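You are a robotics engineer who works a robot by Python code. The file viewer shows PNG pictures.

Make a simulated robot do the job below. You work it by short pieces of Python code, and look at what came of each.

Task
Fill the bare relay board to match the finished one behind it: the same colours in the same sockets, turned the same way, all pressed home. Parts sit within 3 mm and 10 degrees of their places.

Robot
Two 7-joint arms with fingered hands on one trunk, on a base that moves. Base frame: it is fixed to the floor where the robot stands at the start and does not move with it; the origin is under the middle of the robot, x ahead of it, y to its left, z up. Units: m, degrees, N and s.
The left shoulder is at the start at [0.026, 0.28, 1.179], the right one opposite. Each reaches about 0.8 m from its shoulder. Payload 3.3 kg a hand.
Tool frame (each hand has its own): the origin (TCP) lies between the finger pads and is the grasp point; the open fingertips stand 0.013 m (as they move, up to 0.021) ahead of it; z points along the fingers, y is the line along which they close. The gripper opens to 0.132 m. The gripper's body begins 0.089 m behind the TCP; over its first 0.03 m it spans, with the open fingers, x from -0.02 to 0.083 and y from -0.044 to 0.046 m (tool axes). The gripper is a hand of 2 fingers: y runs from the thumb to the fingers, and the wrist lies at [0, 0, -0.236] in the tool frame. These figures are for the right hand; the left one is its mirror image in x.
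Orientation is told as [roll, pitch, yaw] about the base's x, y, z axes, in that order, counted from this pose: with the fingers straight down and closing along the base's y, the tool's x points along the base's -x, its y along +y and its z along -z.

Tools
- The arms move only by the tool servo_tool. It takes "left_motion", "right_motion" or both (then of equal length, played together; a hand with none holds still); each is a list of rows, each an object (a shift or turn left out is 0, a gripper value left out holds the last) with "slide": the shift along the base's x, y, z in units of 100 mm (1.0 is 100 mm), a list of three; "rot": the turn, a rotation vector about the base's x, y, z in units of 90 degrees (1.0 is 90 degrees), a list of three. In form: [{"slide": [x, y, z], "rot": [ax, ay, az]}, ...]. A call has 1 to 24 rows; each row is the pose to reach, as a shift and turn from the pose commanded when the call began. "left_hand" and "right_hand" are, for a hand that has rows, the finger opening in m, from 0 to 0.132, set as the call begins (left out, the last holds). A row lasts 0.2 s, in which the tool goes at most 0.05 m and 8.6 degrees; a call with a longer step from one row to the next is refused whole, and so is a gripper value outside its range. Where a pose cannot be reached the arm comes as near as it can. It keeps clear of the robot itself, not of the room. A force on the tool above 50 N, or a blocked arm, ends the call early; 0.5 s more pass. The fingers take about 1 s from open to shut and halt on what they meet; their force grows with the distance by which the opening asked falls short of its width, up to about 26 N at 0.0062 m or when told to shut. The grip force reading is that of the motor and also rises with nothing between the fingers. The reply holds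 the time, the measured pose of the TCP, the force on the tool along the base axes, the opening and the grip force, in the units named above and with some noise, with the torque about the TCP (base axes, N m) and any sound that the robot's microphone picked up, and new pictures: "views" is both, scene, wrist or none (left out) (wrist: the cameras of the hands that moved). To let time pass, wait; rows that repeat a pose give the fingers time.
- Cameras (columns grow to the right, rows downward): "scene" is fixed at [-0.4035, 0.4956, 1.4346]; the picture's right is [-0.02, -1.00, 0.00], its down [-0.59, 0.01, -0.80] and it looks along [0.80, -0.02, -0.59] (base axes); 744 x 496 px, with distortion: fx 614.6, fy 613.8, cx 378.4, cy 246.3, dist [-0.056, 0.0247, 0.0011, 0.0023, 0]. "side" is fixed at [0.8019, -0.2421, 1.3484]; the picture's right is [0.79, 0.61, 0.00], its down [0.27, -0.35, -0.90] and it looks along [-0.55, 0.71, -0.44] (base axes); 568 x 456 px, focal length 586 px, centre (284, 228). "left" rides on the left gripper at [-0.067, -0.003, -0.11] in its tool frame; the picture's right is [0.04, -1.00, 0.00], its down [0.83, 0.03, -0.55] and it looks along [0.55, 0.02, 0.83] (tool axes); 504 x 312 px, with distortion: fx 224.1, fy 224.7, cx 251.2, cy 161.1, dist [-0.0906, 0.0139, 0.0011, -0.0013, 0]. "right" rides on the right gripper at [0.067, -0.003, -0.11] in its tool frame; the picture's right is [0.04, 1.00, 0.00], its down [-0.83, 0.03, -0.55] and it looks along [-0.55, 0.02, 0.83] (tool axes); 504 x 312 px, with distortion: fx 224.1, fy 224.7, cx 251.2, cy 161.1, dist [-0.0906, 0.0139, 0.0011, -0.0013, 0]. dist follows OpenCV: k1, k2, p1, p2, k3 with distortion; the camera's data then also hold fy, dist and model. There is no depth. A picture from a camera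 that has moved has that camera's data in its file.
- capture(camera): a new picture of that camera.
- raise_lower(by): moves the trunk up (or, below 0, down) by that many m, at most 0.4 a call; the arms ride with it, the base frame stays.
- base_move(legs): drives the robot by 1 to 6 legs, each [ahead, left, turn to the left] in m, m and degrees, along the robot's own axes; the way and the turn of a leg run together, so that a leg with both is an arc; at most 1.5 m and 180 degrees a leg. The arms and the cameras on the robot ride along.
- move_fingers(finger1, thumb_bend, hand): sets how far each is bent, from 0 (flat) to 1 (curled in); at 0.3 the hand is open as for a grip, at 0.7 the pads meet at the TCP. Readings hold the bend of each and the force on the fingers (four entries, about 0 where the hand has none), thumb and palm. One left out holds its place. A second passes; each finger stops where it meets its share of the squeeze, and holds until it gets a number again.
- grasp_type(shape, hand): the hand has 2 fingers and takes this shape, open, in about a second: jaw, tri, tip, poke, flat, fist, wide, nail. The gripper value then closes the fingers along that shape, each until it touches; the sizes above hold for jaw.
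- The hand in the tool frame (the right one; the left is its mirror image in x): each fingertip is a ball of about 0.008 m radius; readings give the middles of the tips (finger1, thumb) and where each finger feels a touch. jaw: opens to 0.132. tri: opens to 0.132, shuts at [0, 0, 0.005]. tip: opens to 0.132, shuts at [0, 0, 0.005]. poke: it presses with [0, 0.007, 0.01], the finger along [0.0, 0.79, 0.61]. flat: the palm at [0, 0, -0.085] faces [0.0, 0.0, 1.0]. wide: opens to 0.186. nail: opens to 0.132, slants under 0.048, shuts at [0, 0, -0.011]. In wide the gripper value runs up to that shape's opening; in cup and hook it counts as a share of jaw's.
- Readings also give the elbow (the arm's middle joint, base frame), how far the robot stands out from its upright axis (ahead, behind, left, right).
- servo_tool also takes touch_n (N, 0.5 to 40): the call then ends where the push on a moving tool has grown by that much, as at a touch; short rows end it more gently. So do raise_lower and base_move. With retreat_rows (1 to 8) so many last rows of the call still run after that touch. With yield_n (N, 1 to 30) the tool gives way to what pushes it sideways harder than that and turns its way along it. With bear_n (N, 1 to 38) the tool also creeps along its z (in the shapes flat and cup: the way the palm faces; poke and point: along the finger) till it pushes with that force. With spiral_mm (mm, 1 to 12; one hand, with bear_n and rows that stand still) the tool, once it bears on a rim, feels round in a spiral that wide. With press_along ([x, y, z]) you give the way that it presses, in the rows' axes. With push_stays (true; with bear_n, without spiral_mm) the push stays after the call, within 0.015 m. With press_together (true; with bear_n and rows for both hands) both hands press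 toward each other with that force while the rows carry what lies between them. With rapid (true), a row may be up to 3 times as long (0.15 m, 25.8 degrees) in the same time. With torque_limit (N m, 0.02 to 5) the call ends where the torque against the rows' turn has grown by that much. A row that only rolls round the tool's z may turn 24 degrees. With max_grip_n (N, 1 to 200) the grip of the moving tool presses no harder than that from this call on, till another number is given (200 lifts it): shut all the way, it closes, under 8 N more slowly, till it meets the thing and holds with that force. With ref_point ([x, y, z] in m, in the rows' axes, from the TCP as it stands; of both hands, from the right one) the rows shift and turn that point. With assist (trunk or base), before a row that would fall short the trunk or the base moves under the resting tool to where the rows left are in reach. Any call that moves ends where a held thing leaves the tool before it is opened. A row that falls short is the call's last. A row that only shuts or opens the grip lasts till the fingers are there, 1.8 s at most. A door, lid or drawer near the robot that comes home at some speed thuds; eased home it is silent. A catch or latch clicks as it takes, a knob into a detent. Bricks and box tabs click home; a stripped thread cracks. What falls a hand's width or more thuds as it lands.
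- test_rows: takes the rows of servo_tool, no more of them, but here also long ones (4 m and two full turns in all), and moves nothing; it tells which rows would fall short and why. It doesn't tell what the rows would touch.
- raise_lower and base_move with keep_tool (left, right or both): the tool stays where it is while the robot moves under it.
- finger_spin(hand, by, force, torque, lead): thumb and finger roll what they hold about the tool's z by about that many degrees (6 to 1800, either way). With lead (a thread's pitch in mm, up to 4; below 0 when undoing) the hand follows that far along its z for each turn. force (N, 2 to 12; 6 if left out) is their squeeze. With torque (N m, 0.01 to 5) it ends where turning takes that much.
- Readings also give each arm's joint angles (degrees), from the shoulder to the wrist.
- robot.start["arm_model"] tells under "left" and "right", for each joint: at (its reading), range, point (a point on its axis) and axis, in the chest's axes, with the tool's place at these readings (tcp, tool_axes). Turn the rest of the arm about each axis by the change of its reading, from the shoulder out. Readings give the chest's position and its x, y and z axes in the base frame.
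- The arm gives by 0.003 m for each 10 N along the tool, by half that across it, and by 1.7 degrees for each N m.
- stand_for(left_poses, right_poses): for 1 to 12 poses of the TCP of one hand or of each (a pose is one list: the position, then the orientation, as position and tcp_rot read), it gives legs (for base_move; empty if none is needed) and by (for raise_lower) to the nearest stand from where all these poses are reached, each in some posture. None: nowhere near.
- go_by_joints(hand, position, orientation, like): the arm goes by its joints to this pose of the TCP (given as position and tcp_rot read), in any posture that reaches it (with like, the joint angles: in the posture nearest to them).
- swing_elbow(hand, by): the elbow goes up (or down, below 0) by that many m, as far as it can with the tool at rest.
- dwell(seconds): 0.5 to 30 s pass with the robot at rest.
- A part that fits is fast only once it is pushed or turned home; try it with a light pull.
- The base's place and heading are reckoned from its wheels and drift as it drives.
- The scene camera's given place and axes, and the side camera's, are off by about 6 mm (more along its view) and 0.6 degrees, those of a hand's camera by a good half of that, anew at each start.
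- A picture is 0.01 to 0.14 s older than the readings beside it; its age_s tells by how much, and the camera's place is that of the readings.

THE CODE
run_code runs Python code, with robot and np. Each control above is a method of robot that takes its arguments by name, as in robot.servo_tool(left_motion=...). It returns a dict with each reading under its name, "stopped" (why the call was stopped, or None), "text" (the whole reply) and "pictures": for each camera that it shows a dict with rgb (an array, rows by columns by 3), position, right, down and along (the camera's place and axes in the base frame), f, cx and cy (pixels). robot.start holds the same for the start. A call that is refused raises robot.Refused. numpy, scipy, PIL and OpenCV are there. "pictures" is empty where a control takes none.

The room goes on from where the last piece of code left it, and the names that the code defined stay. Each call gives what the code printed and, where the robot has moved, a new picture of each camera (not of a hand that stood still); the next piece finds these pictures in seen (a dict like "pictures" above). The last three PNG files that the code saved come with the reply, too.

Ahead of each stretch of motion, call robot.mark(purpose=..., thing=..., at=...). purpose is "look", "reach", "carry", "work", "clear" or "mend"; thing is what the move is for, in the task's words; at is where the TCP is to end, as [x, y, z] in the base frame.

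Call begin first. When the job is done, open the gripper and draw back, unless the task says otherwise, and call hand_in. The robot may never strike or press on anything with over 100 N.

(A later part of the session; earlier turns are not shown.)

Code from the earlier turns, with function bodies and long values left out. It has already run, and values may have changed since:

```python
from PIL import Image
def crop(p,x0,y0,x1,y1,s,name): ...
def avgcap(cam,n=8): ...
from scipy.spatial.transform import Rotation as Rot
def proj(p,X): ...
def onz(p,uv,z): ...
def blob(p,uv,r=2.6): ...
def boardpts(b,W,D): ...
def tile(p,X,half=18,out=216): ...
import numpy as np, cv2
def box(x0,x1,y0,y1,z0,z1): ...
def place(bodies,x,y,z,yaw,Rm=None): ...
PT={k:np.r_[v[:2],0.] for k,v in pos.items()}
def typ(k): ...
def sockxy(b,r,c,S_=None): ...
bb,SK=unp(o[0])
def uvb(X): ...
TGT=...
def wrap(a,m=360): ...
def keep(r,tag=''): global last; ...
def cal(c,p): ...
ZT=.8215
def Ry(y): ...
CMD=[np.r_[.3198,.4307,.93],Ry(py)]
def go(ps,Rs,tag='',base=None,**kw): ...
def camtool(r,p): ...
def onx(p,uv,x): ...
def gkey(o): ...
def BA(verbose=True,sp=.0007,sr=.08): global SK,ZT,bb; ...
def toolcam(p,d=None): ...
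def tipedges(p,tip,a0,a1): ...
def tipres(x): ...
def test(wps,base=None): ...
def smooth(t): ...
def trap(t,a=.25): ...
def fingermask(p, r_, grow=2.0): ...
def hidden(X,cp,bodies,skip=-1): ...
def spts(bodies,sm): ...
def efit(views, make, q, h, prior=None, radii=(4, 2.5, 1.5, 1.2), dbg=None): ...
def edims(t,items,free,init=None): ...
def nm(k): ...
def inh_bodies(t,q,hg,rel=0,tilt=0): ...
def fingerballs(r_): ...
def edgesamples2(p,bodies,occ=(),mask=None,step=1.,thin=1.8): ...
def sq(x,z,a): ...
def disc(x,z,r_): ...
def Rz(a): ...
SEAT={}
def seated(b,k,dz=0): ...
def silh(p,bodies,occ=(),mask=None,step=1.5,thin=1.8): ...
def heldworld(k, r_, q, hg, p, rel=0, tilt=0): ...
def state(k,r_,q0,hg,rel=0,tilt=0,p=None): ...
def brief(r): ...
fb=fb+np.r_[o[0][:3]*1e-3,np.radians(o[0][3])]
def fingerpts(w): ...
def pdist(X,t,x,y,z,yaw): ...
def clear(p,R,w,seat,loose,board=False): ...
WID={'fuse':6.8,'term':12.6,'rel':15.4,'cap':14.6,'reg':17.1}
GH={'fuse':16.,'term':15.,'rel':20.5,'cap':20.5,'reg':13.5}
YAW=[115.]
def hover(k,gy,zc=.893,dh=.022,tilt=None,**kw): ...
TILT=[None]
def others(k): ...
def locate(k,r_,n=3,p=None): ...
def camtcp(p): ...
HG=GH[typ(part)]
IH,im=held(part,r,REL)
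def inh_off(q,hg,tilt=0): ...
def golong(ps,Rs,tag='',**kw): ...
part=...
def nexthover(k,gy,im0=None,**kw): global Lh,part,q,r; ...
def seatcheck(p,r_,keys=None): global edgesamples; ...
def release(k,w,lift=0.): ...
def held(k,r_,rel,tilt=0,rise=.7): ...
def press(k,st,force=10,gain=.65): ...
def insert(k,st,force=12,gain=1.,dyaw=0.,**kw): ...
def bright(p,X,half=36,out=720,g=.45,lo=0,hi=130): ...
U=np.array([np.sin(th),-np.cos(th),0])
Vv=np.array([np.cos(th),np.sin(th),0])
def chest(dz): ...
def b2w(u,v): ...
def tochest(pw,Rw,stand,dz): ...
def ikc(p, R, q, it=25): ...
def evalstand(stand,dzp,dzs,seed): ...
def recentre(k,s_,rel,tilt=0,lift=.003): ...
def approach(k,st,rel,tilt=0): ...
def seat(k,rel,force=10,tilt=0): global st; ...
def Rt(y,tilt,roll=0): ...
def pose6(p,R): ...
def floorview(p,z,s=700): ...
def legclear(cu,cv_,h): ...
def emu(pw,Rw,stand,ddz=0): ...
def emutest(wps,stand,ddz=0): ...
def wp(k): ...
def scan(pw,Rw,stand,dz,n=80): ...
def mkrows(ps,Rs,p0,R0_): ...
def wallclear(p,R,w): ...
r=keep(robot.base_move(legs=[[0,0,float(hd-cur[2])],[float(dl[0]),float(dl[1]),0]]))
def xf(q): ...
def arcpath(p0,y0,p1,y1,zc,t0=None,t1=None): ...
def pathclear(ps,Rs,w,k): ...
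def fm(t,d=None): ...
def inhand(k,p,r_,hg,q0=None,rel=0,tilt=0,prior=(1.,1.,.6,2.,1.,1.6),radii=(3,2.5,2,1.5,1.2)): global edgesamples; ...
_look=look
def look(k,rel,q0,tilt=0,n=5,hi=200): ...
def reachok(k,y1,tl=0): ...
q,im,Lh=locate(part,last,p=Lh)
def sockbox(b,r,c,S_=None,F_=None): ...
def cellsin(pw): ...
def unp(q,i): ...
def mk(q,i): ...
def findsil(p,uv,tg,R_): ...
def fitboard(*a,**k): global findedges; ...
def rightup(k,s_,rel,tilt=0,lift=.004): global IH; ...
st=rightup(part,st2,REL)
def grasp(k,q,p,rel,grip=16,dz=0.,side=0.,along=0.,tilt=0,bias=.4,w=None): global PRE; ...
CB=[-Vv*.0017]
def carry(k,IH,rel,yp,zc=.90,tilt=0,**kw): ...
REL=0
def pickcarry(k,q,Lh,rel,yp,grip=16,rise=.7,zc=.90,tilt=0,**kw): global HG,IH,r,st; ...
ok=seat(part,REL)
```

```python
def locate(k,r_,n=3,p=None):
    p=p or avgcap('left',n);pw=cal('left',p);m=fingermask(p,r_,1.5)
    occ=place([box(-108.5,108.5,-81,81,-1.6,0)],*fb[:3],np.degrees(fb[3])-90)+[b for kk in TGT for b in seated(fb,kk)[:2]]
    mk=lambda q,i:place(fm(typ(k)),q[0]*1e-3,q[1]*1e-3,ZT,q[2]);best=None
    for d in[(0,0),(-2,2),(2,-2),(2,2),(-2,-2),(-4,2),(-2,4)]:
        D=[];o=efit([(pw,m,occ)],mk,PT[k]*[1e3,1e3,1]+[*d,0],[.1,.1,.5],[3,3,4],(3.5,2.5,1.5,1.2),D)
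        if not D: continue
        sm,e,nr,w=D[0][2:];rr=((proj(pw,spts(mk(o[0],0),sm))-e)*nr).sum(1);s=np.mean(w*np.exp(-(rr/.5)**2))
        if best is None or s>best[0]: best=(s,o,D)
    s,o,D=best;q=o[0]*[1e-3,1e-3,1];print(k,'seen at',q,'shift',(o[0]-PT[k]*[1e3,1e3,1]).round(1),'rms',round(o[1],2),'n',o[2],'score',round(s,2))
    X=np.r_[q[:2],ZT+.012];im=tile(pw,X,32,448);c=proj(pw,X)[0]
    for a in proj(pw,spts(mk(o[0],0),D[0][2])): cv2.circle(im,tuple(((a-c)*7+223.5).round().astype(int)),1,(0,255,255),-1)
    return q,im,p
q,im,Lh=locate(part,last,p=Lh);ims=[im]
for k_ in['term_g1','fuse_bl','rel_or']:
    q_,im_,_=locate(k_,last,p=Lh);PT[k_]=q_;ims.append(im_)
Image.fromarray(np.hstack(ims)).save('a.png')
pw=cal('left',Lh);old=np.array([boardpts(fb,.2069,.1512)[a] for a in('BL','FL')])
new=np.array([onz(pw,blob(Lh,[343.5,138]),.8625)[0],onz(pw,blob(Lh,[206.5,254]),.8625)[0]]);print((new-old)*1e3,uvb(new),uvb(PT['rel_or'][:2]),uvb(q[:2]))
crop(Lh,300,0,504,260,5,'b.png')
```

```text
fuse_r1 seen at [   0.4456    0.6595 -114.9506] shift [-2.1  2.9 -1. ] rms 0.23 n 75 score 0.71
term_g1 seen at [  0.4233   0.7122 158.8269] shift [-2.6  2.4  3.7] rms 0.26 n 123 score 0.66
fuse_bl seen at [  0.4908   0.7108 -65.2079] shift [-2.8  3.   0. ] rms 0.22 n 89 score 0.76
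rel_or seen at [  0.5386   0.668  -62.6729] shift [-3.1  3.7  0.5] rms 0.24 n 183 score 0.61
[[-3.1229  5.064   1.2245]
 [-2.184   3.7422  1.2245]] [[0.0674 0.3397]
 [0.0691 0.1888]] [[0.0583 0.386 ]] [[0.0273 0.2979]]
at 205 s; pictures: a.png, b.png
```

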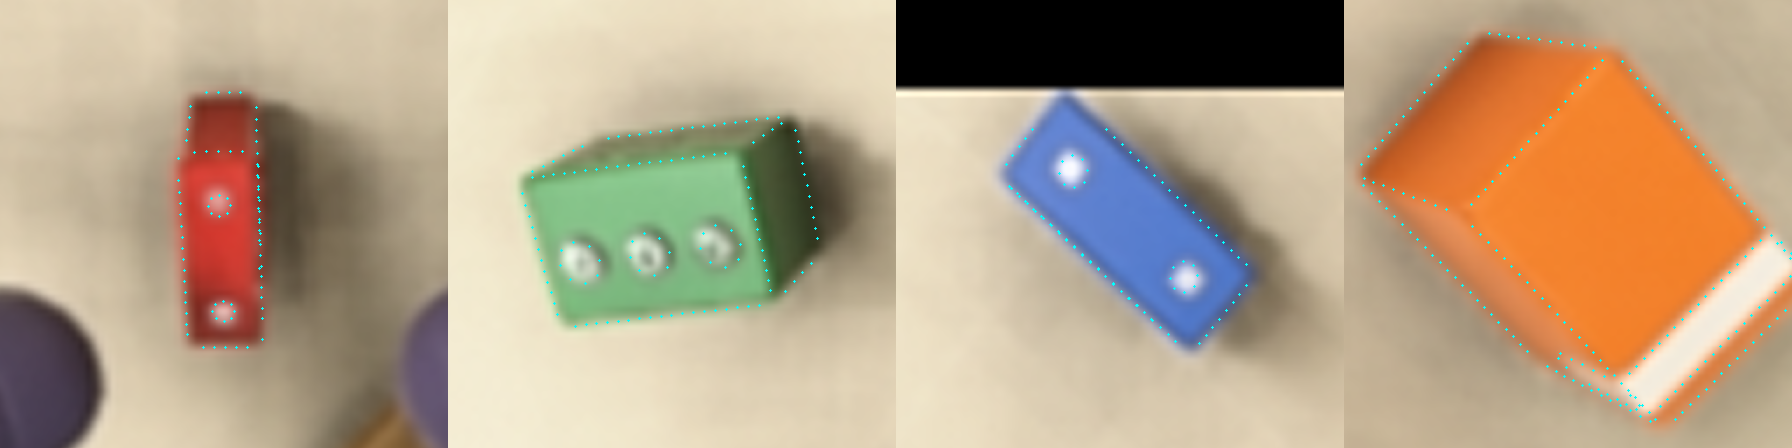

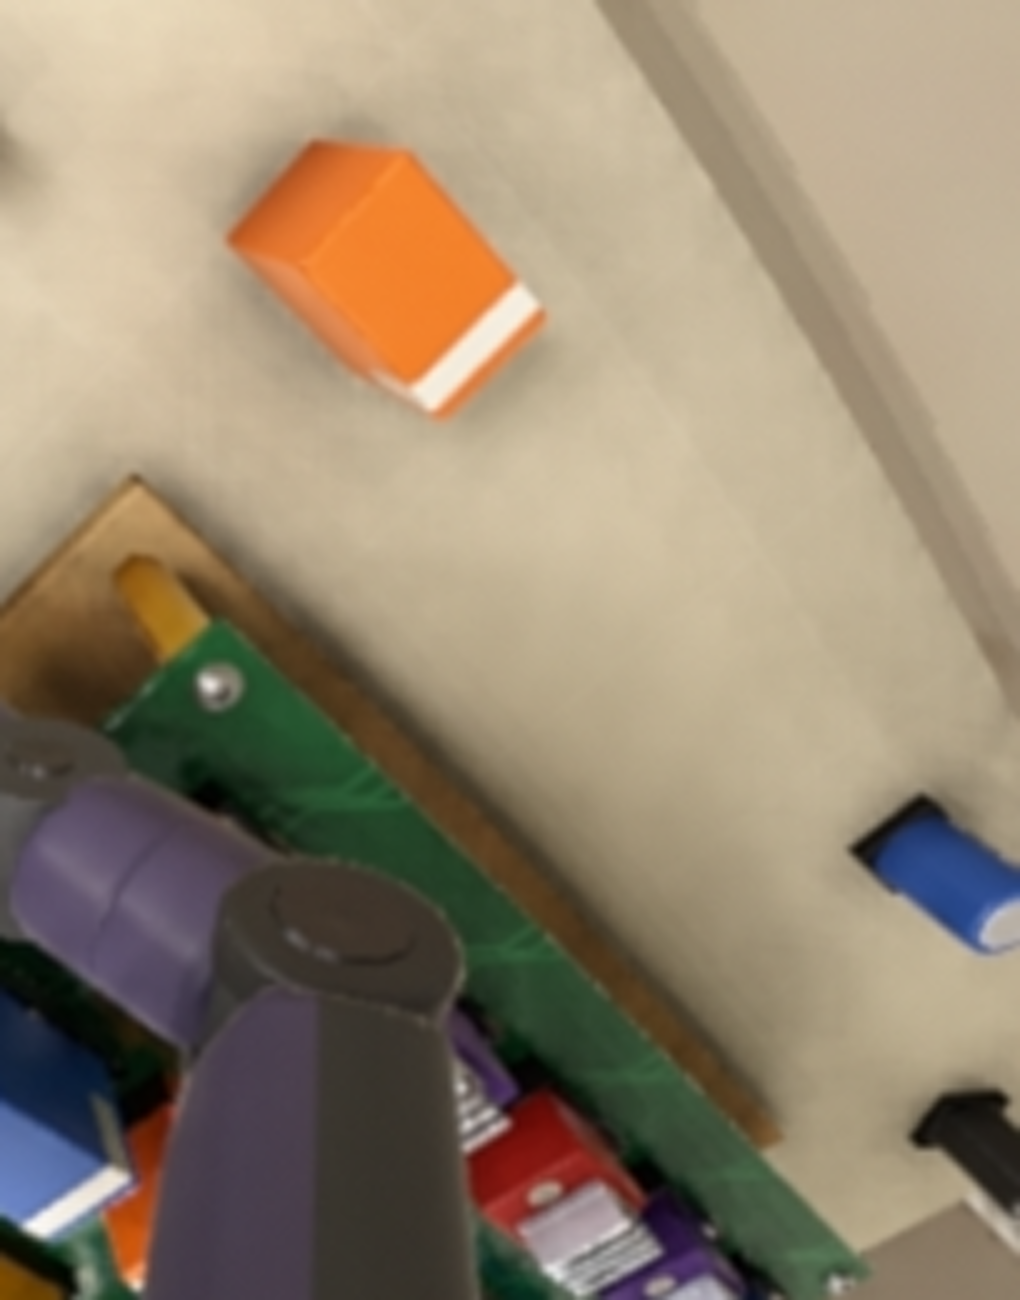

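```python
fb[:2]+=[-.0022,.0046];fb[3]+=np.radians(.35)
PT['term_or'][:2]+=[-.0035,.0028];PT['cap_b2'][:2]+=[-.002,.0045];PT['cap_k2'][:2]+=[-.0015,.0045];PT['rel_k'][:2]+=[-.0013,.0015]
GH['fuse']=16.8
REL=180;pickcarry(part,q,Lh,REL,114.6,rise=1.8,w=.016)
```

```text
room (3.5, 'finished board') shift [ -1.9   3.3 -21.2] yaw 65.0 seen-CMD [-0.1 -0.1  0.7]
t 206.2 stop  p [0.4455 0.6588 0.8447] rot [0.2, 0.2, 65.0] F [0.4, -0.6, 0.9] Fm None open 0.018 grip 0.1 q [-11  91 -80  74   2  17 -67] HEARD None
offset before closing [ 1.8 -0.6 -0.  -0.   0.   0.5]
t 207.3 stop  p [0.4454 0.6599 0.8438] rot [0.3, 0.1, 65.3] F [0.8, 0.4, 0.3] Fm [-0.19, -0.25, 0.44] open 0.0044 grip 15.9 q [-11  91 -80  74   1  17 -67] HEARD None
[[0.0002, 0.0095, 0.0056], [-0.0004, -0.009, 0.0037]] [[-0.0002, 0.0043, 0.0047], [0.001, -0.0042, 0.0043]]
before [ 1.8 -0.6 -0.  -0.   0.   0.5] 0.28 108
held   [ 2.1  0.1  1.6 -1.6  0.4  0. ] 0.31 77
offset [0.3 0.  0.1]
t 210.9 stop  p [0.1119 0.6262 0.8705] rot [0.0, 0.1, 114.5] F [0.1, 0.4, 0.2] Fm [-0.21, -0.35, -0.11] open 0.005 grip 16.1 q [ -30   69 -116  112   67  -28  -50] HEARD None
in hand [ 1.5  0.4  1.7 -1.6 -0.2  0.1] 0.26 81 | board [-0.61  0.09 -0.55  0.23] 0.22 438 | err u,v,z mm [ 1.66 -0.27 13.89] yaw -0.3 lean u,v [ 0.  -1.6]
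at 211 s; pictures: scene, left, side, a.png
```

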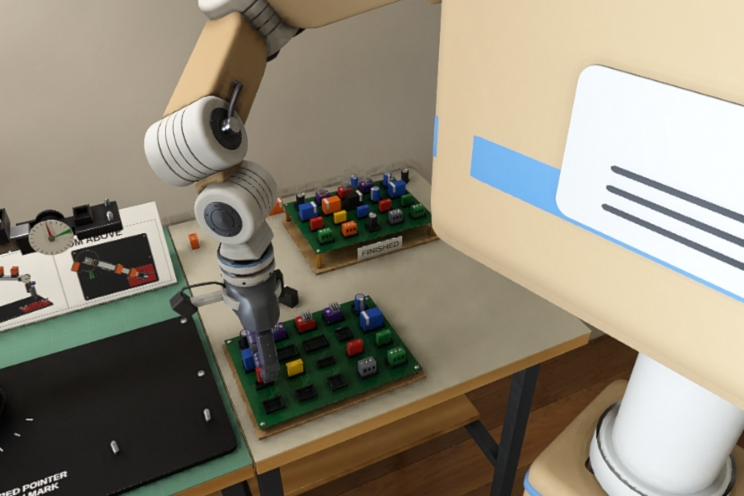

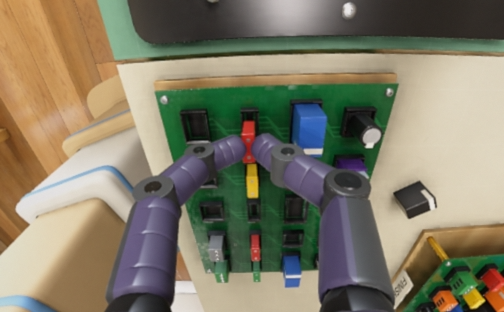

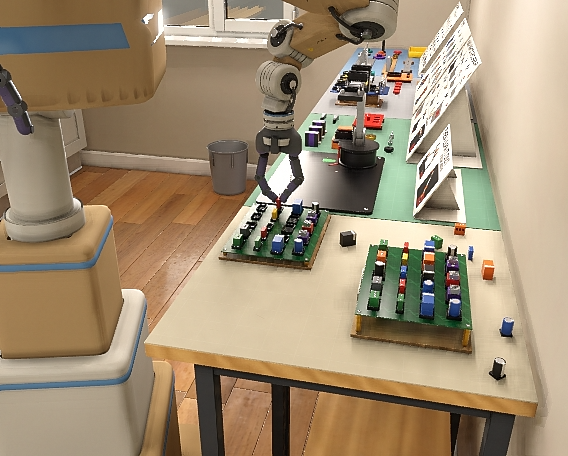

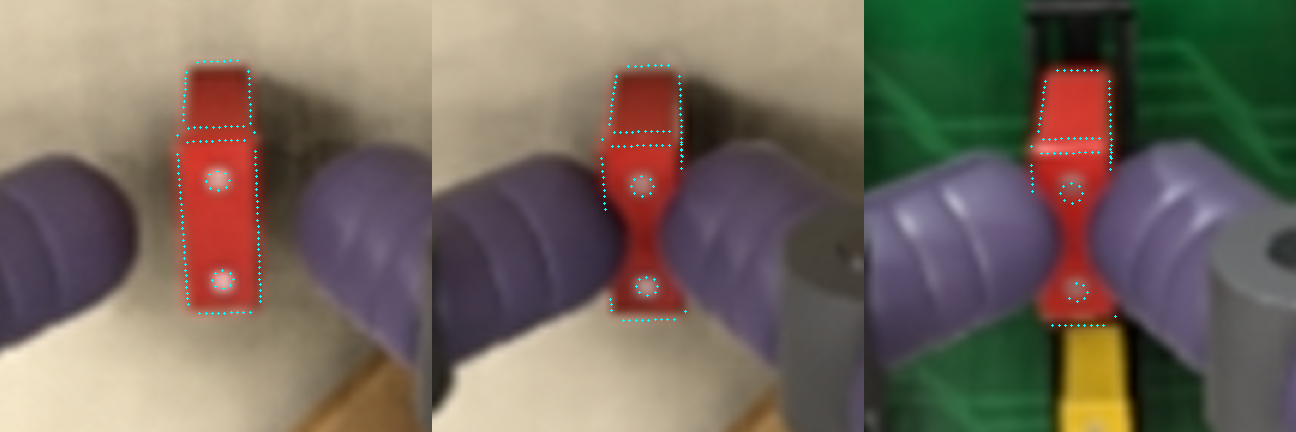

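```python
ok=seat(part,REL,force=8)
if ok:
    im0=release(part,.0135)
    pp=avgcap('left',3);crop(pp,190,90,340,190,8,'b.png');print(last['left_fingertips'],last['left_finger forces'],last.get('left_touch'))
```

```text
t 211.9 stop  p [0.1113 0.6276 0.8657] rot [-0.1, 0.1, 114.5] F [0.1, -0.9, -0.1] Fm [-0.21, 0.0, -0.2] open 0.005 grip 15.9 q [ -30   69 -116  111   66  -29  -50] HEARD None
in hand [ 1.5  0.4  1.5 -1.5 -0.3  0.2] 0.28 81 | board [-0.45  0.77 -0.14  0.2 ] 0.21 443 | err u,v,z mm [ 0.76 -0.12  8.77] yaw -0.2 lean u,v [ 0.1 -1.5]
t 213.6 stop stopped in row 6 (left hand): the force on the tool changed  p [0.11   0.6281 0.8584] rot [0.0, -0.1, 115.1] F [-0.1, 0.7, 2.3] Fm None open 0.0045 grip 16.5 q [ -30   68 -115  109   64  -29  -47] HEARD None
sank 6.3 of 8.8
at 214 s; pictures: scene, left, side, a.png
```

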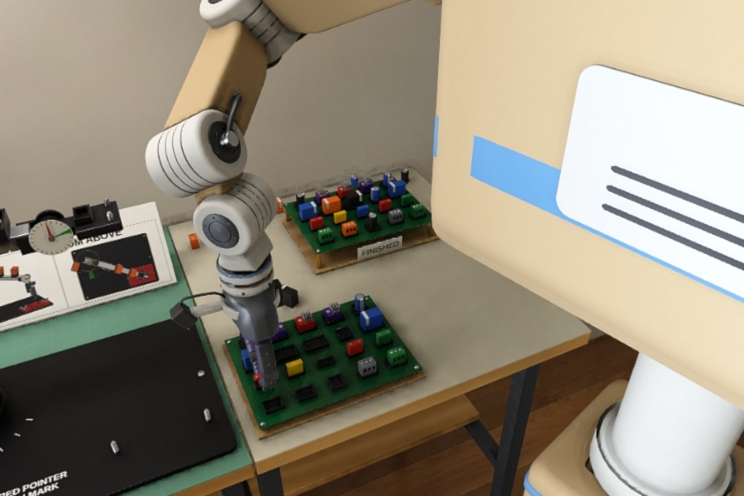

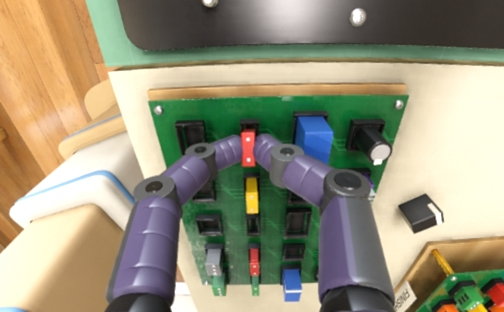

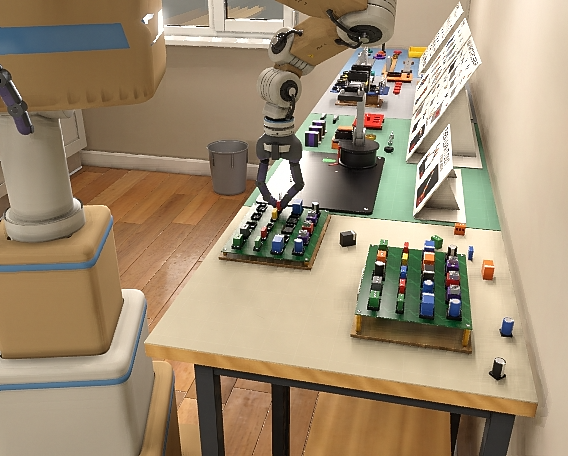

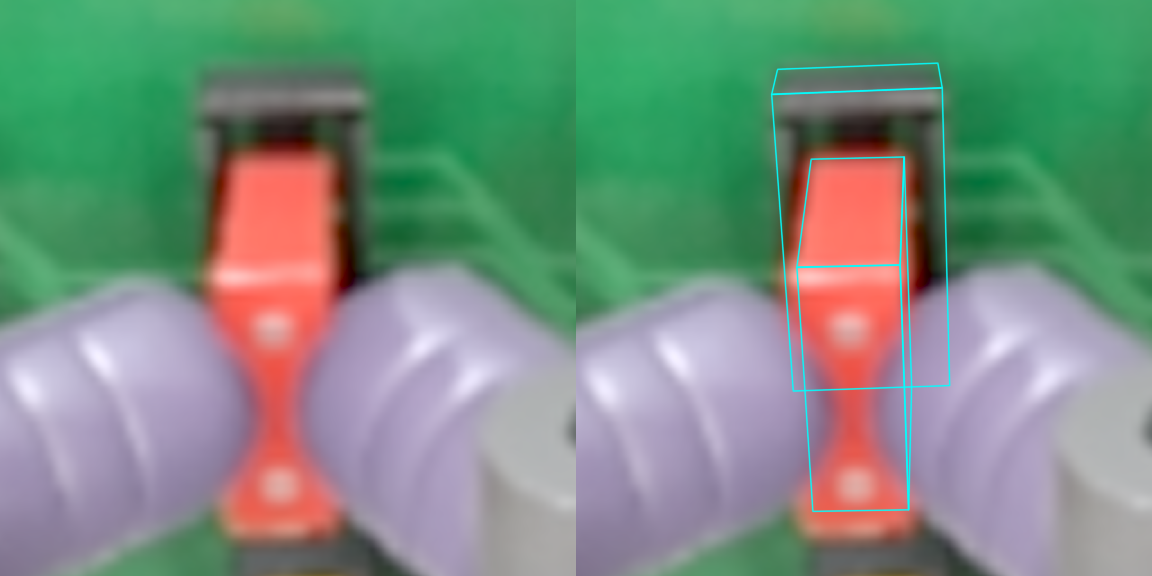

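```python
def freelook(k,rel,tilt=0):
    pp=avgcap('left',6);best=None
    for pitch in(-12,-6,0,6,12,18,26):
      for dz in(0,2):
        o,im=inhand(k,pp,last,HG,q0=IH+[0,0,dz,0,pitch,0],rel=rel,tilt=tilt,prior=(2,1,1.5,2,6,1.6),radii=(4,3,2,1.5))
        s=o[1]/np.sqrt(o[2])
        if dz==0: print(pitch,o[0].round(1),round(o[1],2),o[2])
        if best is None or s<best[0]: best=(s,o,im)
    s_=_look(k,rel,best[1][0],tilt);Image.fromarray(best[2]).save('b.png');return s_
st2=freelook(part,REL);print(last['left_touch'],last['left_wrist_torque'])
```

```text
-12 [ 2.1  0.3  0.9 -1.5 -6.4 -0.2] 0.3 50
-6 [ 2.   0.4  0.7 -1.6 -5.5 -0.4] 0.31 52
0 [ 1.4  0.4  2.  -1.8  5.7 -0.7] 0.32 60
6 [ 1.6  0.4  2.6 -1.8  6.  -0.8] 0.37 72
12 [ 1.7  0.4  2.6 -1.8  6.3 -0.8] 0.37 72
18 [ 1.4  0.5  3.2 -1.8 17.8 -0.7] 0.25 66
26 [ 1.3  0.5  3.2 -1.7 24.4 -0.7] 0.24 65
in hand [ 2.   0.4  4.3 -1.6 17.9 -1.1] 0.21 75 | board [-1.68 -0.2  -0.33  0.07] 0.22 400 | err u,v,z mm [ 3.57 -0.39  3.72] yaw -0.9 lean u,v [-17.8  -1.3]
[[-0.0004, 0.0044, 0.0043], [-0.0004, -0.0033, 0.0029]] [0.01, -0.02, 0.0]
at 214 s; pictures: a.png, b.png
```

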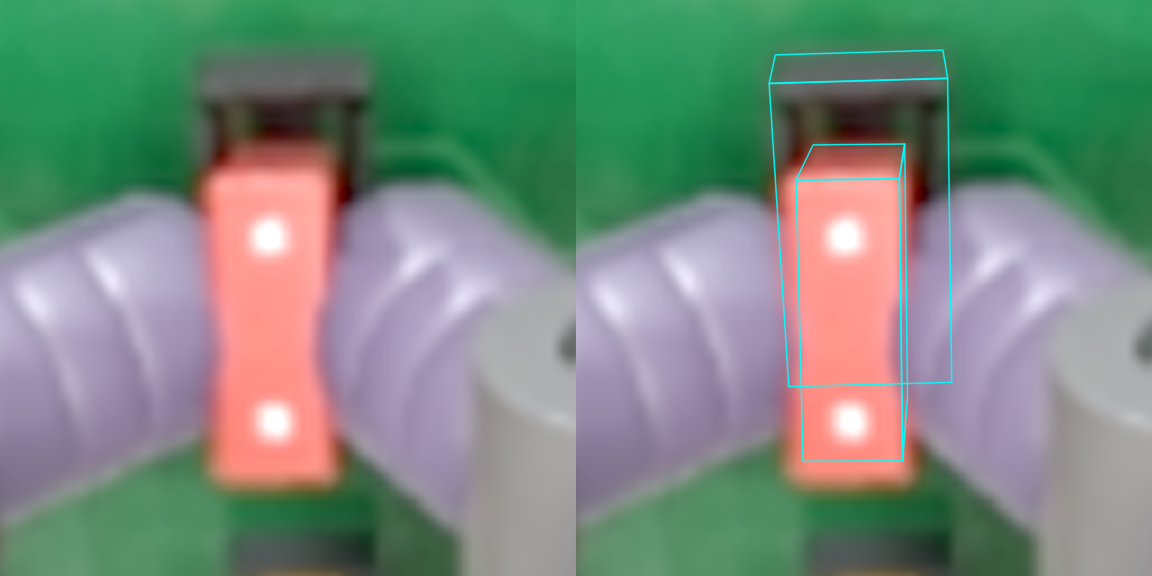

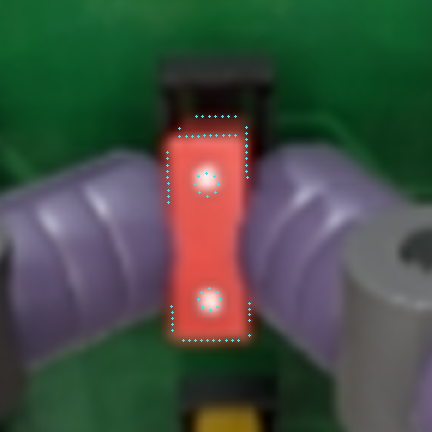

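```python
_state=state
def state(k,r_,q0,hg,rel=0,tilt=0,p=None):
    s_=_state(k,r_,q0,hg,rel,tilt,p);ray_=s_['bot']-cal('left',p or r_['pictures']['left'])['position'];ray_/=-ray_[2]
    s_['err']=s_['err']+ray_*.0016;s_['bot']=s_['bot']+ray_*.0016
    print('   corrected err u,v,z',(np.r_[s_['err']@U,s_['err']@Vv,s_['err'][2]]*1e3).round(2));return s_
def rightup(k,s_,rel,tilt=0,lift=.004):
    global IH
    robot.mark(purpose='mend',thing=nm(k),at=list(CMD[0]-s_['err']))
    ax=np.cross(s_['up'],[0,0,1]);ax*=np.arcsin(np.linalg.norm(ax))/np.linalg.norm(ax);lev=s_['tw']-s_['bot'];p0,R0_=CMD[0].copy(),CMD[1].copy();ps=[];Rs=[]
    for a,b in[(0,.5),(.1,.95),(.35,1),(.65,1),(.9,1),(1,1),(1,1),(1,1)]:
        Rc=Rot.from_rotvec(ax*a).as_matrix();ps.append(p0+(Rc@lev-lev)+np.r_[-s_['err'][:2]*a,lift*b]);Rs.append(Rc@R0_)
    t=robot.test_rows(left_motion=mkrows(ps,Rs,*CMD))['text'].split('\n')[0];assert 'every' in t,t
    go(ps,Rs,'right',views='wrist');TILT[0]=Rot.from_matrix(CMD[1]@Ry(YAW[0]).T).as_rotvec();IH=s_['q'].copy()
    return freelook2(k,rel,tilt)
def freelook2(k,rel,tilt=0):
    pp=avgcap('left',6);o,im=inhand(k,pp,last,HG,q0=IH,rel=rel,tilt=tilt,prior=(2,1,1.5,2,6,1.6),radii=(4,3,2,1.5));Image.fromarray(im).save('b.png')
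    return _look(k,rel,o[0],tilt)
st=rightup(part,st2,REL,lift=.007)
```

```text
t 215.3 stop  p [0.1108 0.6276 0.8638] rot [1.4, -17.9, 114.8] F [0.5, 0.6, -0.8] Fm [-0.64, 0.44, 0.24] open 0.0043 grip 16.1 q [ -15   77 -110  122   24  -48  -29] HEARD None
in hand [ 2.6  0.5  5.  -2.  18.  -0.9] 0.23 81 | board [-0.84 -0.74 -0.1   0.14] 0.25 425 | err u,v,z mm [-0.73  0.66 10.61] yaw -0.5 lean u,v [-0.3 -0.5]
   corrected err u,v,z [-0.41  0.59  9.01]
at 215 s; pictures: scene, left, side, b.png, a.png
```

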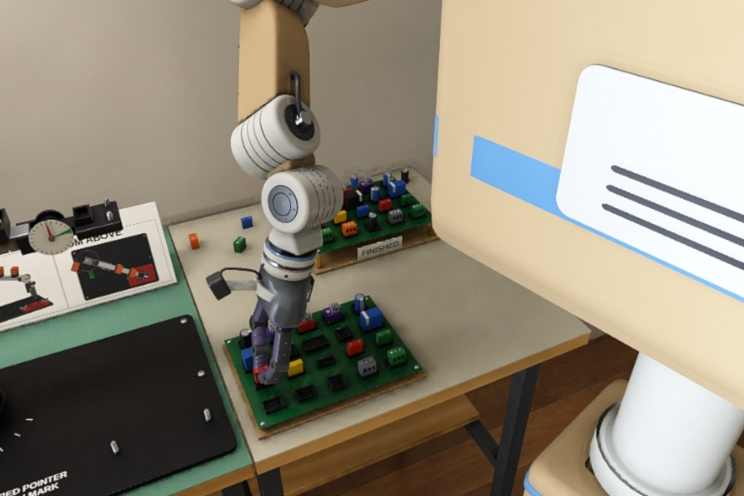

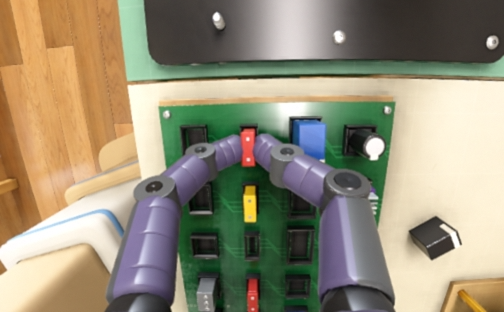

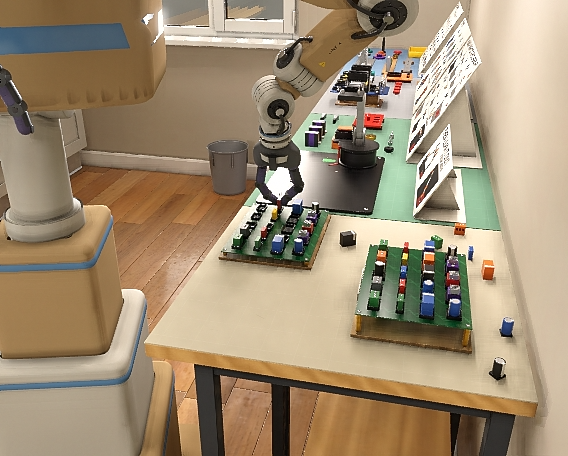

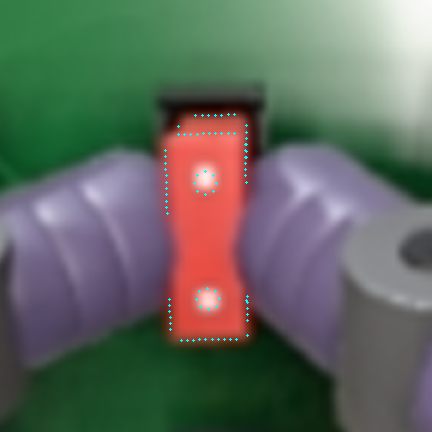

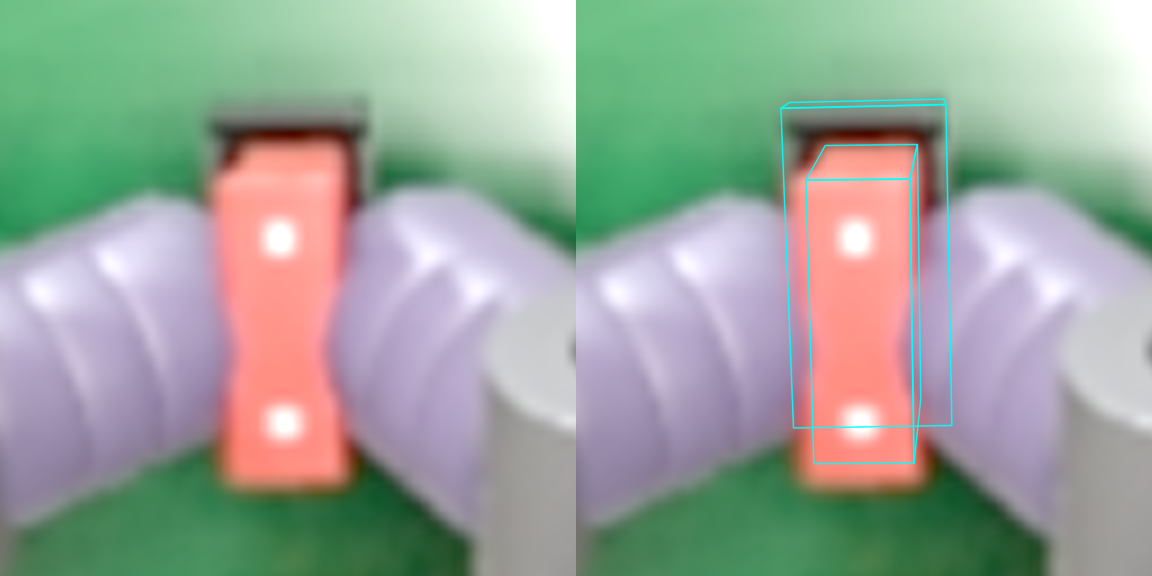

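```python
import inspect
ok=press(part,st,force=7,gain=.8);print(ok)
```

```text
t 217.3 stop stopped in row 7 (left hand): the force on the tool changed  p [0.1125 0.6268 0.8547] rot [1.5, -17.9, 114.9] F [-1.1, 0.4, 1.7] Fm None open 0.0042 grip 16.3 q [ -14   76 -109  121   22  -47  -27] HEARD snap
sank 10.9 of 9.0
True
at 217 s; pictures: scene, left, side
```

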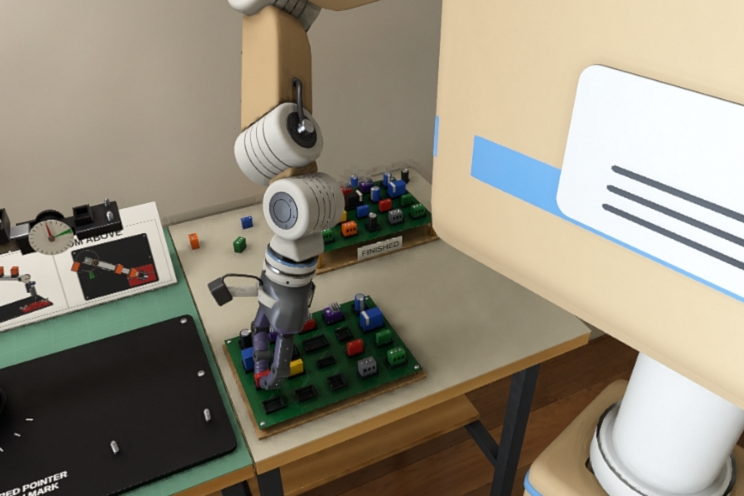

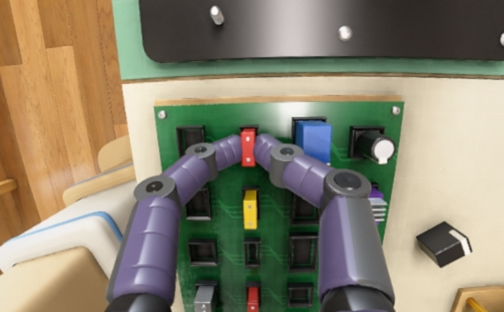

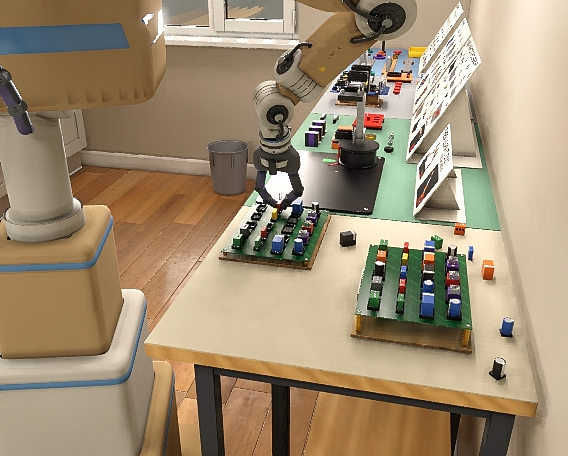

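```python
im0=release(part,.0115)
print({k_:v_ for k_,v_ in last.items() if k_.startswith('left') and k_ not in('left_joints',)})
print(WID,GH);print({k_:PT[k_].round(4) for k_ in PT if k_ not in SEAT})
Image.fromarray(im0).save('a.png')
```

```text
t 218.6 stop  p [0.111  0.6266 0.8538] rot [1.5, -17.9, 114.9] F [-1.6, -0.8, 0.6] Fm None open 0.0114 grip 0.1 q [ -14   76 -109  121   22  -47  -27] HEARD None
seats: fuse_y dz 0.5+-0.2 rms 0.45; rel_b1 dz 0.5+-0.2 rms 0.27; cap_k1 dz 0.2+-0.1 rms 0.34; fuse_r1 dz 0.3+-0.3 rms 0.29
{'left_position': [0.111, 0.6266, 0.8538], 'left_tcp_rot': [1.5, -17.9, 114.9], 'left_ft_force': [-1.6, -0.8, 0.6], 'left_wrist_torque': [0.02, -0.05, 0.02], 'left_opening': 0.0114, 'left_finger_force': 0.1, 'left_shape': 'jaw', 'left_bend': [0.68, 0.67], 'left_finger forces': [0.1, 0.1, 0.0, 0.0, 3.1, 0.0], 'left_fingertips': [[0.0001, 0.0119, 0.0045], [-0.0004, -0.0125, 0.003]], 'left_touch': [None, [0.0024, -0.03, -0.0094]], 'left_joint angles': [-14.0, 75.8, -108.8, 120.6, 21.8, -47.3, -27.2], 'left_elbow': [0.3341, 0.5985, 1.2617], "left joints allow a turn about the tool's z of": [150.0, -200.0]}
{'fuse': 6.8, 'term': 12.6, 'rel': 15.4, 'cap': 14.6, 'reg': 17.1} {'fuse': 16.8, 'term': 15.0, 'rel': 20.5, 'cap': 20.5, 'reg': 13.5}
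{'term_or': array([ 0.4352,  0.7934, 23.76  ]), 'fuse_bl': array([  0.4908,   0.7108, -65.2079]), 'rel_or': array([  0.5386,   0.668 , -62.6729]), 'term_g1': array([  0.4233,   0.7122, 158.8269]), 'rel_k': array([ 0.2874,  0.6171, 56.4644]), 'cap_b2': array([ 0.6235,  0.5228, 31.8151]), 'cap_k2': array([  0.6466,   0.4238, -25.2633])}
at 219 s; pictures: scene, left, side, a.png
```

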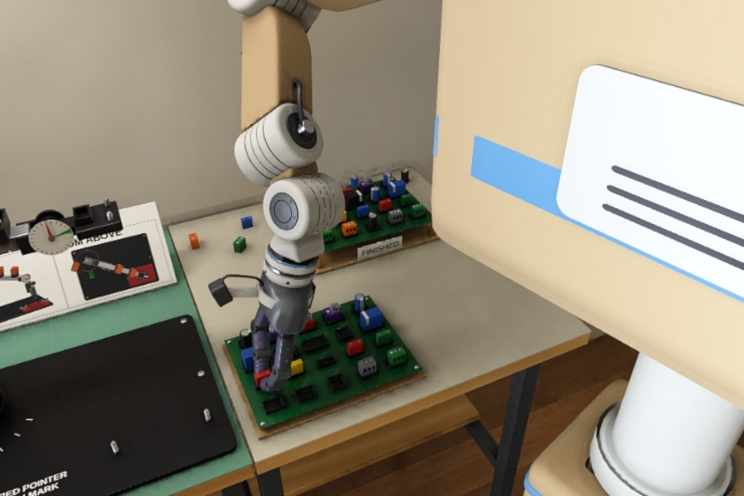

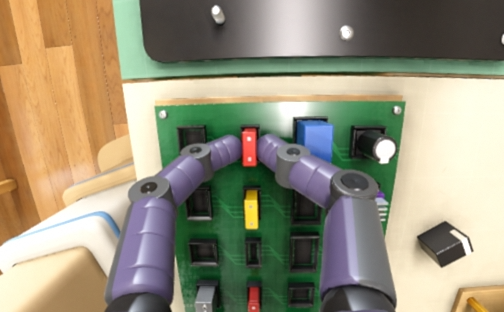

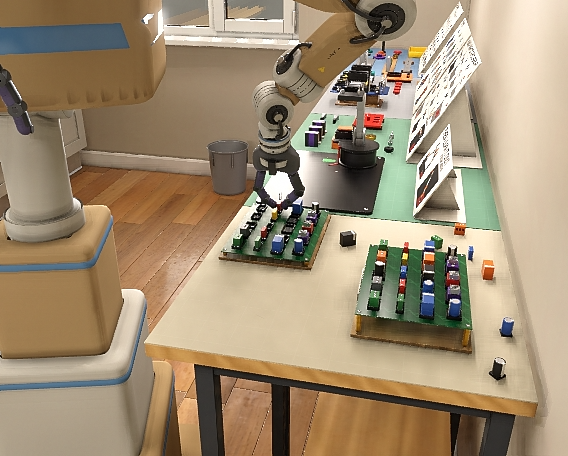

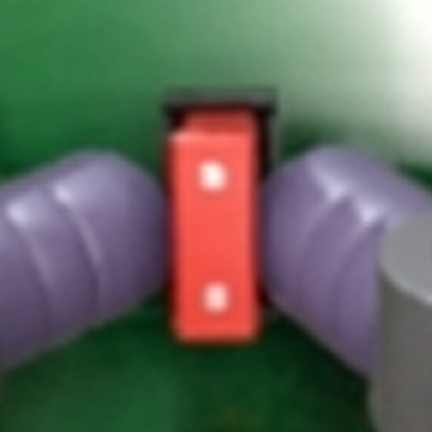

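```python
for k_ in PT:
    if k_ not in SEAT: print(k_,(uvb(PT[k_][:2])*1e3).round(0))
print('fb',uvb(fb[:2]),fb)
gp=np.r_[PT['fuse_bl'][:2],ZT+(GH['fuse']+5.3)*1e-3]
ps,Rs=arcpath(CMD[0],YAW[0],gp+[0,0,.022],114.8,.90,TILT[0],None)
for p_,R_ in zip(ps,Rs): print((uvb(p_[:2])*1e3).round(0),round(p_[2],4),clear(p_,R_,11.5,[k_ for k_ in SEAT],[k_ for k_ in PT if k_ not in SEAT],True),wallclear(p_,R_,11.5))
print(clear(gp,Ry(114.8),16,list(SEAT),[k_ for k_ in PT if k_ not in SEAT and k_!='fuse_bl'],True))
```

```text
term_or [[-99. 344.]]
fuse_bl [[ -1. 360.]]
rel_or [[ 58. 386.]]
term_g1 [[-30. 300.]]
rel_k [[ -0. 136.]]
cap_b2 [[226. 403.]]
cap_k2 [[325. 382.]]
fb [[0.1717 0.2648]] [0.4758 0.5144 0.8613 0.437 ]
[[-82. -20.]] 0.8625 (1.0, 'fuse_r1') 408.6
[[-82. -20.]] 0.8807 (11.1, 'fuse_r1') 408.6
[[-81. -12.]] 0.8966 (21.1, 'rel_b1') 400.5
[[-75.  13.]] 0.9 (22.9, 'rel_b1') 375.9
[[-67.  51.]] 0.9 (24.6, 'cap_k1') 337.7
[[-58.  91.]] 0.9 (29.4, 'reg_p1') 298.2
[[-50. 131.]] 0.9 (52.3, 'rel_k') 258.7
[[-41. 170.]] 0.9 (48.9, 'rel_k') 219.2
[[-33. 210.]] 0.9 (64.6, 'rel_k') 179.7
[[-24. 249.]] 0.9 (51.6, 'term_g1') 140.2
[[-16. 289.]] 0.9 (45.4, 'term_g1') 100.8
[[ -8. 327.]] 0.9 (47.0, 'fuse_bl') 62.6
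[[ -2. 352.]] 0.8947 (39.3, 'fuse_bl') 37.9
[[ -1. 360.]] 0.883 (29.0, 'fuse_bl') 29.7
[[ -1. 360.]] 0.8713 (18.0, 'fuse_bl') 29.7
[[ -1. 360.]] 0.866 (13.2, 'fuse_bl') 29.7
[[ -1. 360.]] 0.866 (13.2, 'fuse_bl') 29.7
[[ -1. 360.]] 0.866 (13.2, 'fuse_bl') 29.7
(26.2, 'term_g1')
at 219 s; pictures: none, as the robot has not moved
```

```python
nexthover('fuse_bl',114.8,im0,zc=.90)
print(last.get('heard'),last['left_opening'])
```

```text
t 222.3 stop  p [0.4933 0.7111 0.8668] rot [0.2, 0.1, 114.7] F [0.2, -0.4, -0.3] Fm [-0.27, -0.5, -0.22] open 0.0123 grip 0.0 q [ -4  86 -90  51   5  35 -15] HEARD None
fuse_bl seen at [  0.4903   0.7101 -65.2146] shift [-0.5 -0.7 -0. ] rms 0.21 n 67 score 0.73
None 0.0123
at 222 s; pictures: scene, left, side, a.png
```

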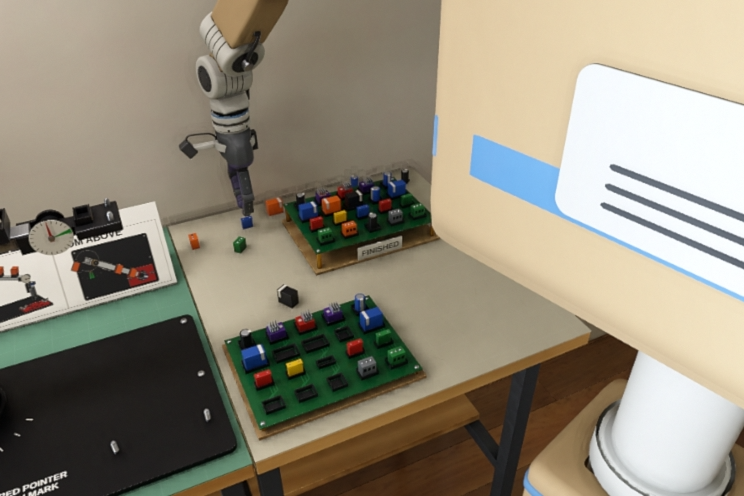

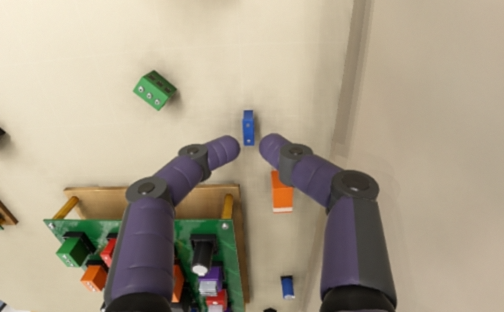

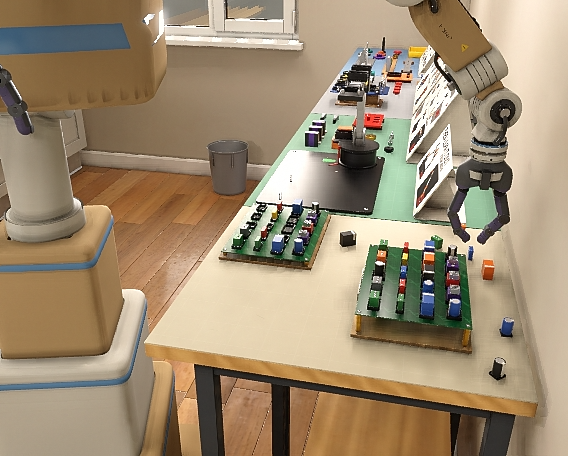

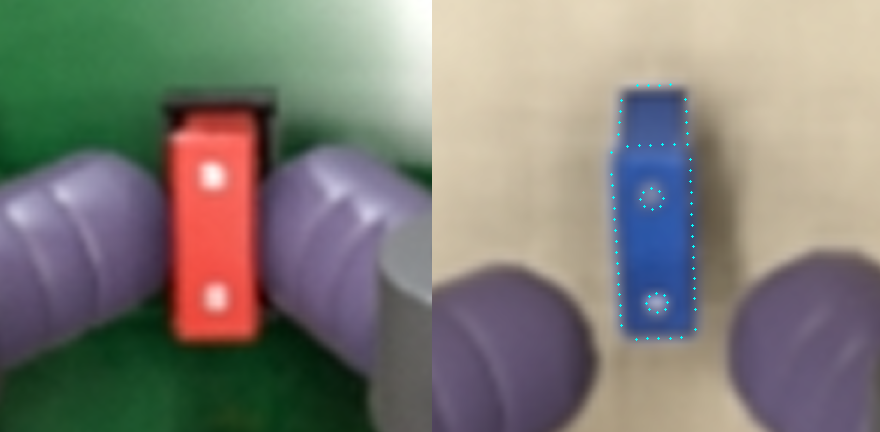

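```python
REL=180
assert reachok(part,114.6)
pickcarry(part,q,Lh,REL,114.6,rise=1.8,w=.017)
```

```text
every row is in reach
room (25.6, 'term_g1') shift [ -1.   -0.1 -22. ] yaw 114.8 seen-CMD [ 0.4 -0.3  0.5]
t 224.0 stop  p [0.4907 0.7118 0.8431] rot [0.1, 0.1, 114.7] F [0.2, 0.3, 0.4] Fm None open 0.0179 grip 0.0 q [ -4  81 -89  45   4  36 -15] HEARD None
offset before closing [ 0.1  0.  -0.  -0.   0.  -0.1]
t 225.1 stop  p [0.4906 0.7116 0.8429] rot [0.2, 0.1, 114.7] F [0.0, 0.9, 0.4] Fm [-0.34, -0.38, 0.2] open 0.0055 grip 15.6 q [ -4  81 -89  45   4  36 -15] HEARD None
[[-0.0004, 0.0096, 0.0042], [0.0004, -0.0092, 0.0046]] [[-0.0002, 0.0046, 0.0037], [-0.0002, -0.0029, 0.0043]]
before [ 0.2  0.  -0.  -0.   0.  -0.1] 0.2 107
held   [-0.   1.1  1.7 -1.6 -0.1 -0.5] 0.34 76
offset [-0.6 -0.6  0.6]
t 229.3 stop  p [0.1478 0.5522 0.87  ] rot [0.0, 0.4, 115.2] F [-1.0, 0.5, -0.6] Fm [-0.03, -0.06, -0.02] open 0.0055 grip 15.9 q [ -18   75 -115  126   58  -38  -54] HEARD None
in hand [-0.1  1.3  1.6 -1.3 -0.8  0.3] 0.26 82 | board [-0.53 -0.66 -0.18  0.12] 0.24 615 | err u,v,z mm [ 1.45  0.57 12.61] yaw 0.6 lean u,v [ 0.3 -1.3]
   corrected err u,v,z [ 2.29  0.53 11.01]
at 229 s; pictures: scene, left, side, a.png
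```

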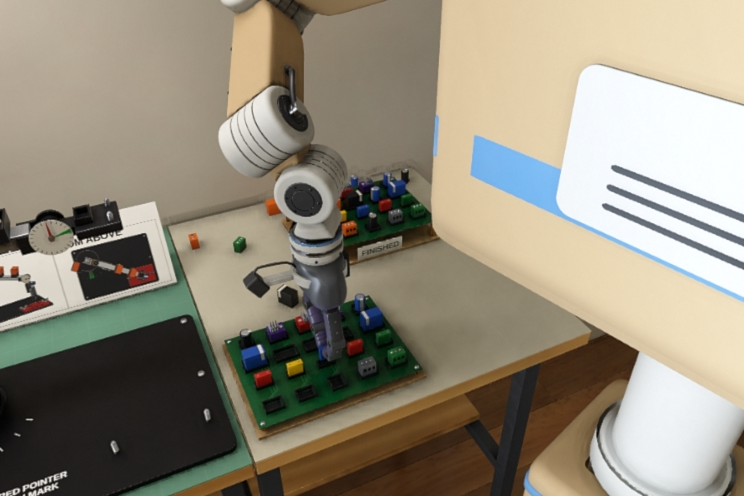

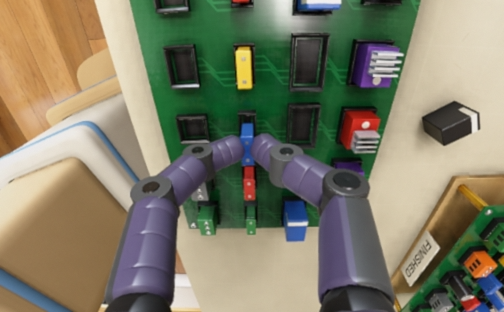

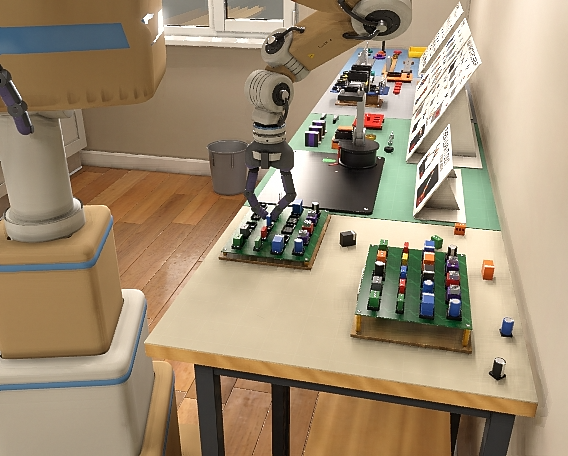

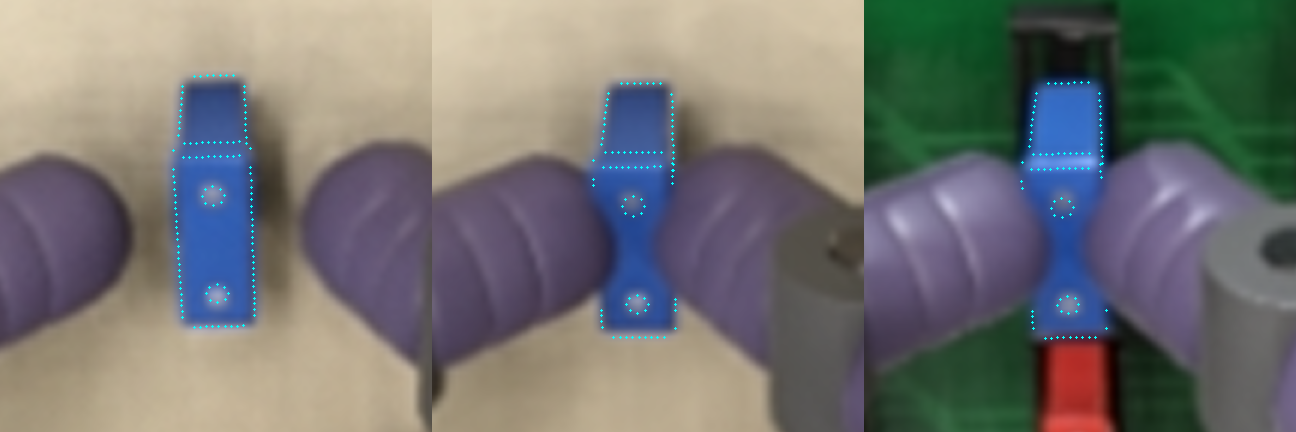

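```python
ok=seat(part,REL,force=7);print(ok)
```

```text
t 230.2 stop  p [0.1456 0.5534 0.8684] rot [0.2, 0.3, 114.7] F [0.4, 0.2, 0.9] Fm [-0.07, 0.18, -0.79] open 0.0055 grip 15.6 q [ -18   74 -115  126   58  -38  -53] HEARD None
in hand [-0.1  1.3  1.6 -1.1 -0.8  0.2] 0.27 80 | board [-0.59 -0.36 -0.85  0.26] 0.21 561 | err u,v,z mm [-0.18  0.14 10.82] yaw -0.1 lean u,v [ 0.4 -0.8]
   corrected err u,v,z [0.66 0.08 9.22]
t 232.4 stop stopped in row 8 (left hand): the force on the tool changed  p [0.1454 0.5552 0.8549] rot [0.2, 0.3, 114.7] F [1.4, -0.1, 0.2] Fm None open 0.0063 grip 16.1 q [ -17   73 -114  123   56  -38  -51] HEARD snap
sank 13.1 of 9.2
True
at 232 s; pictures: scene, left, side, a.png
```

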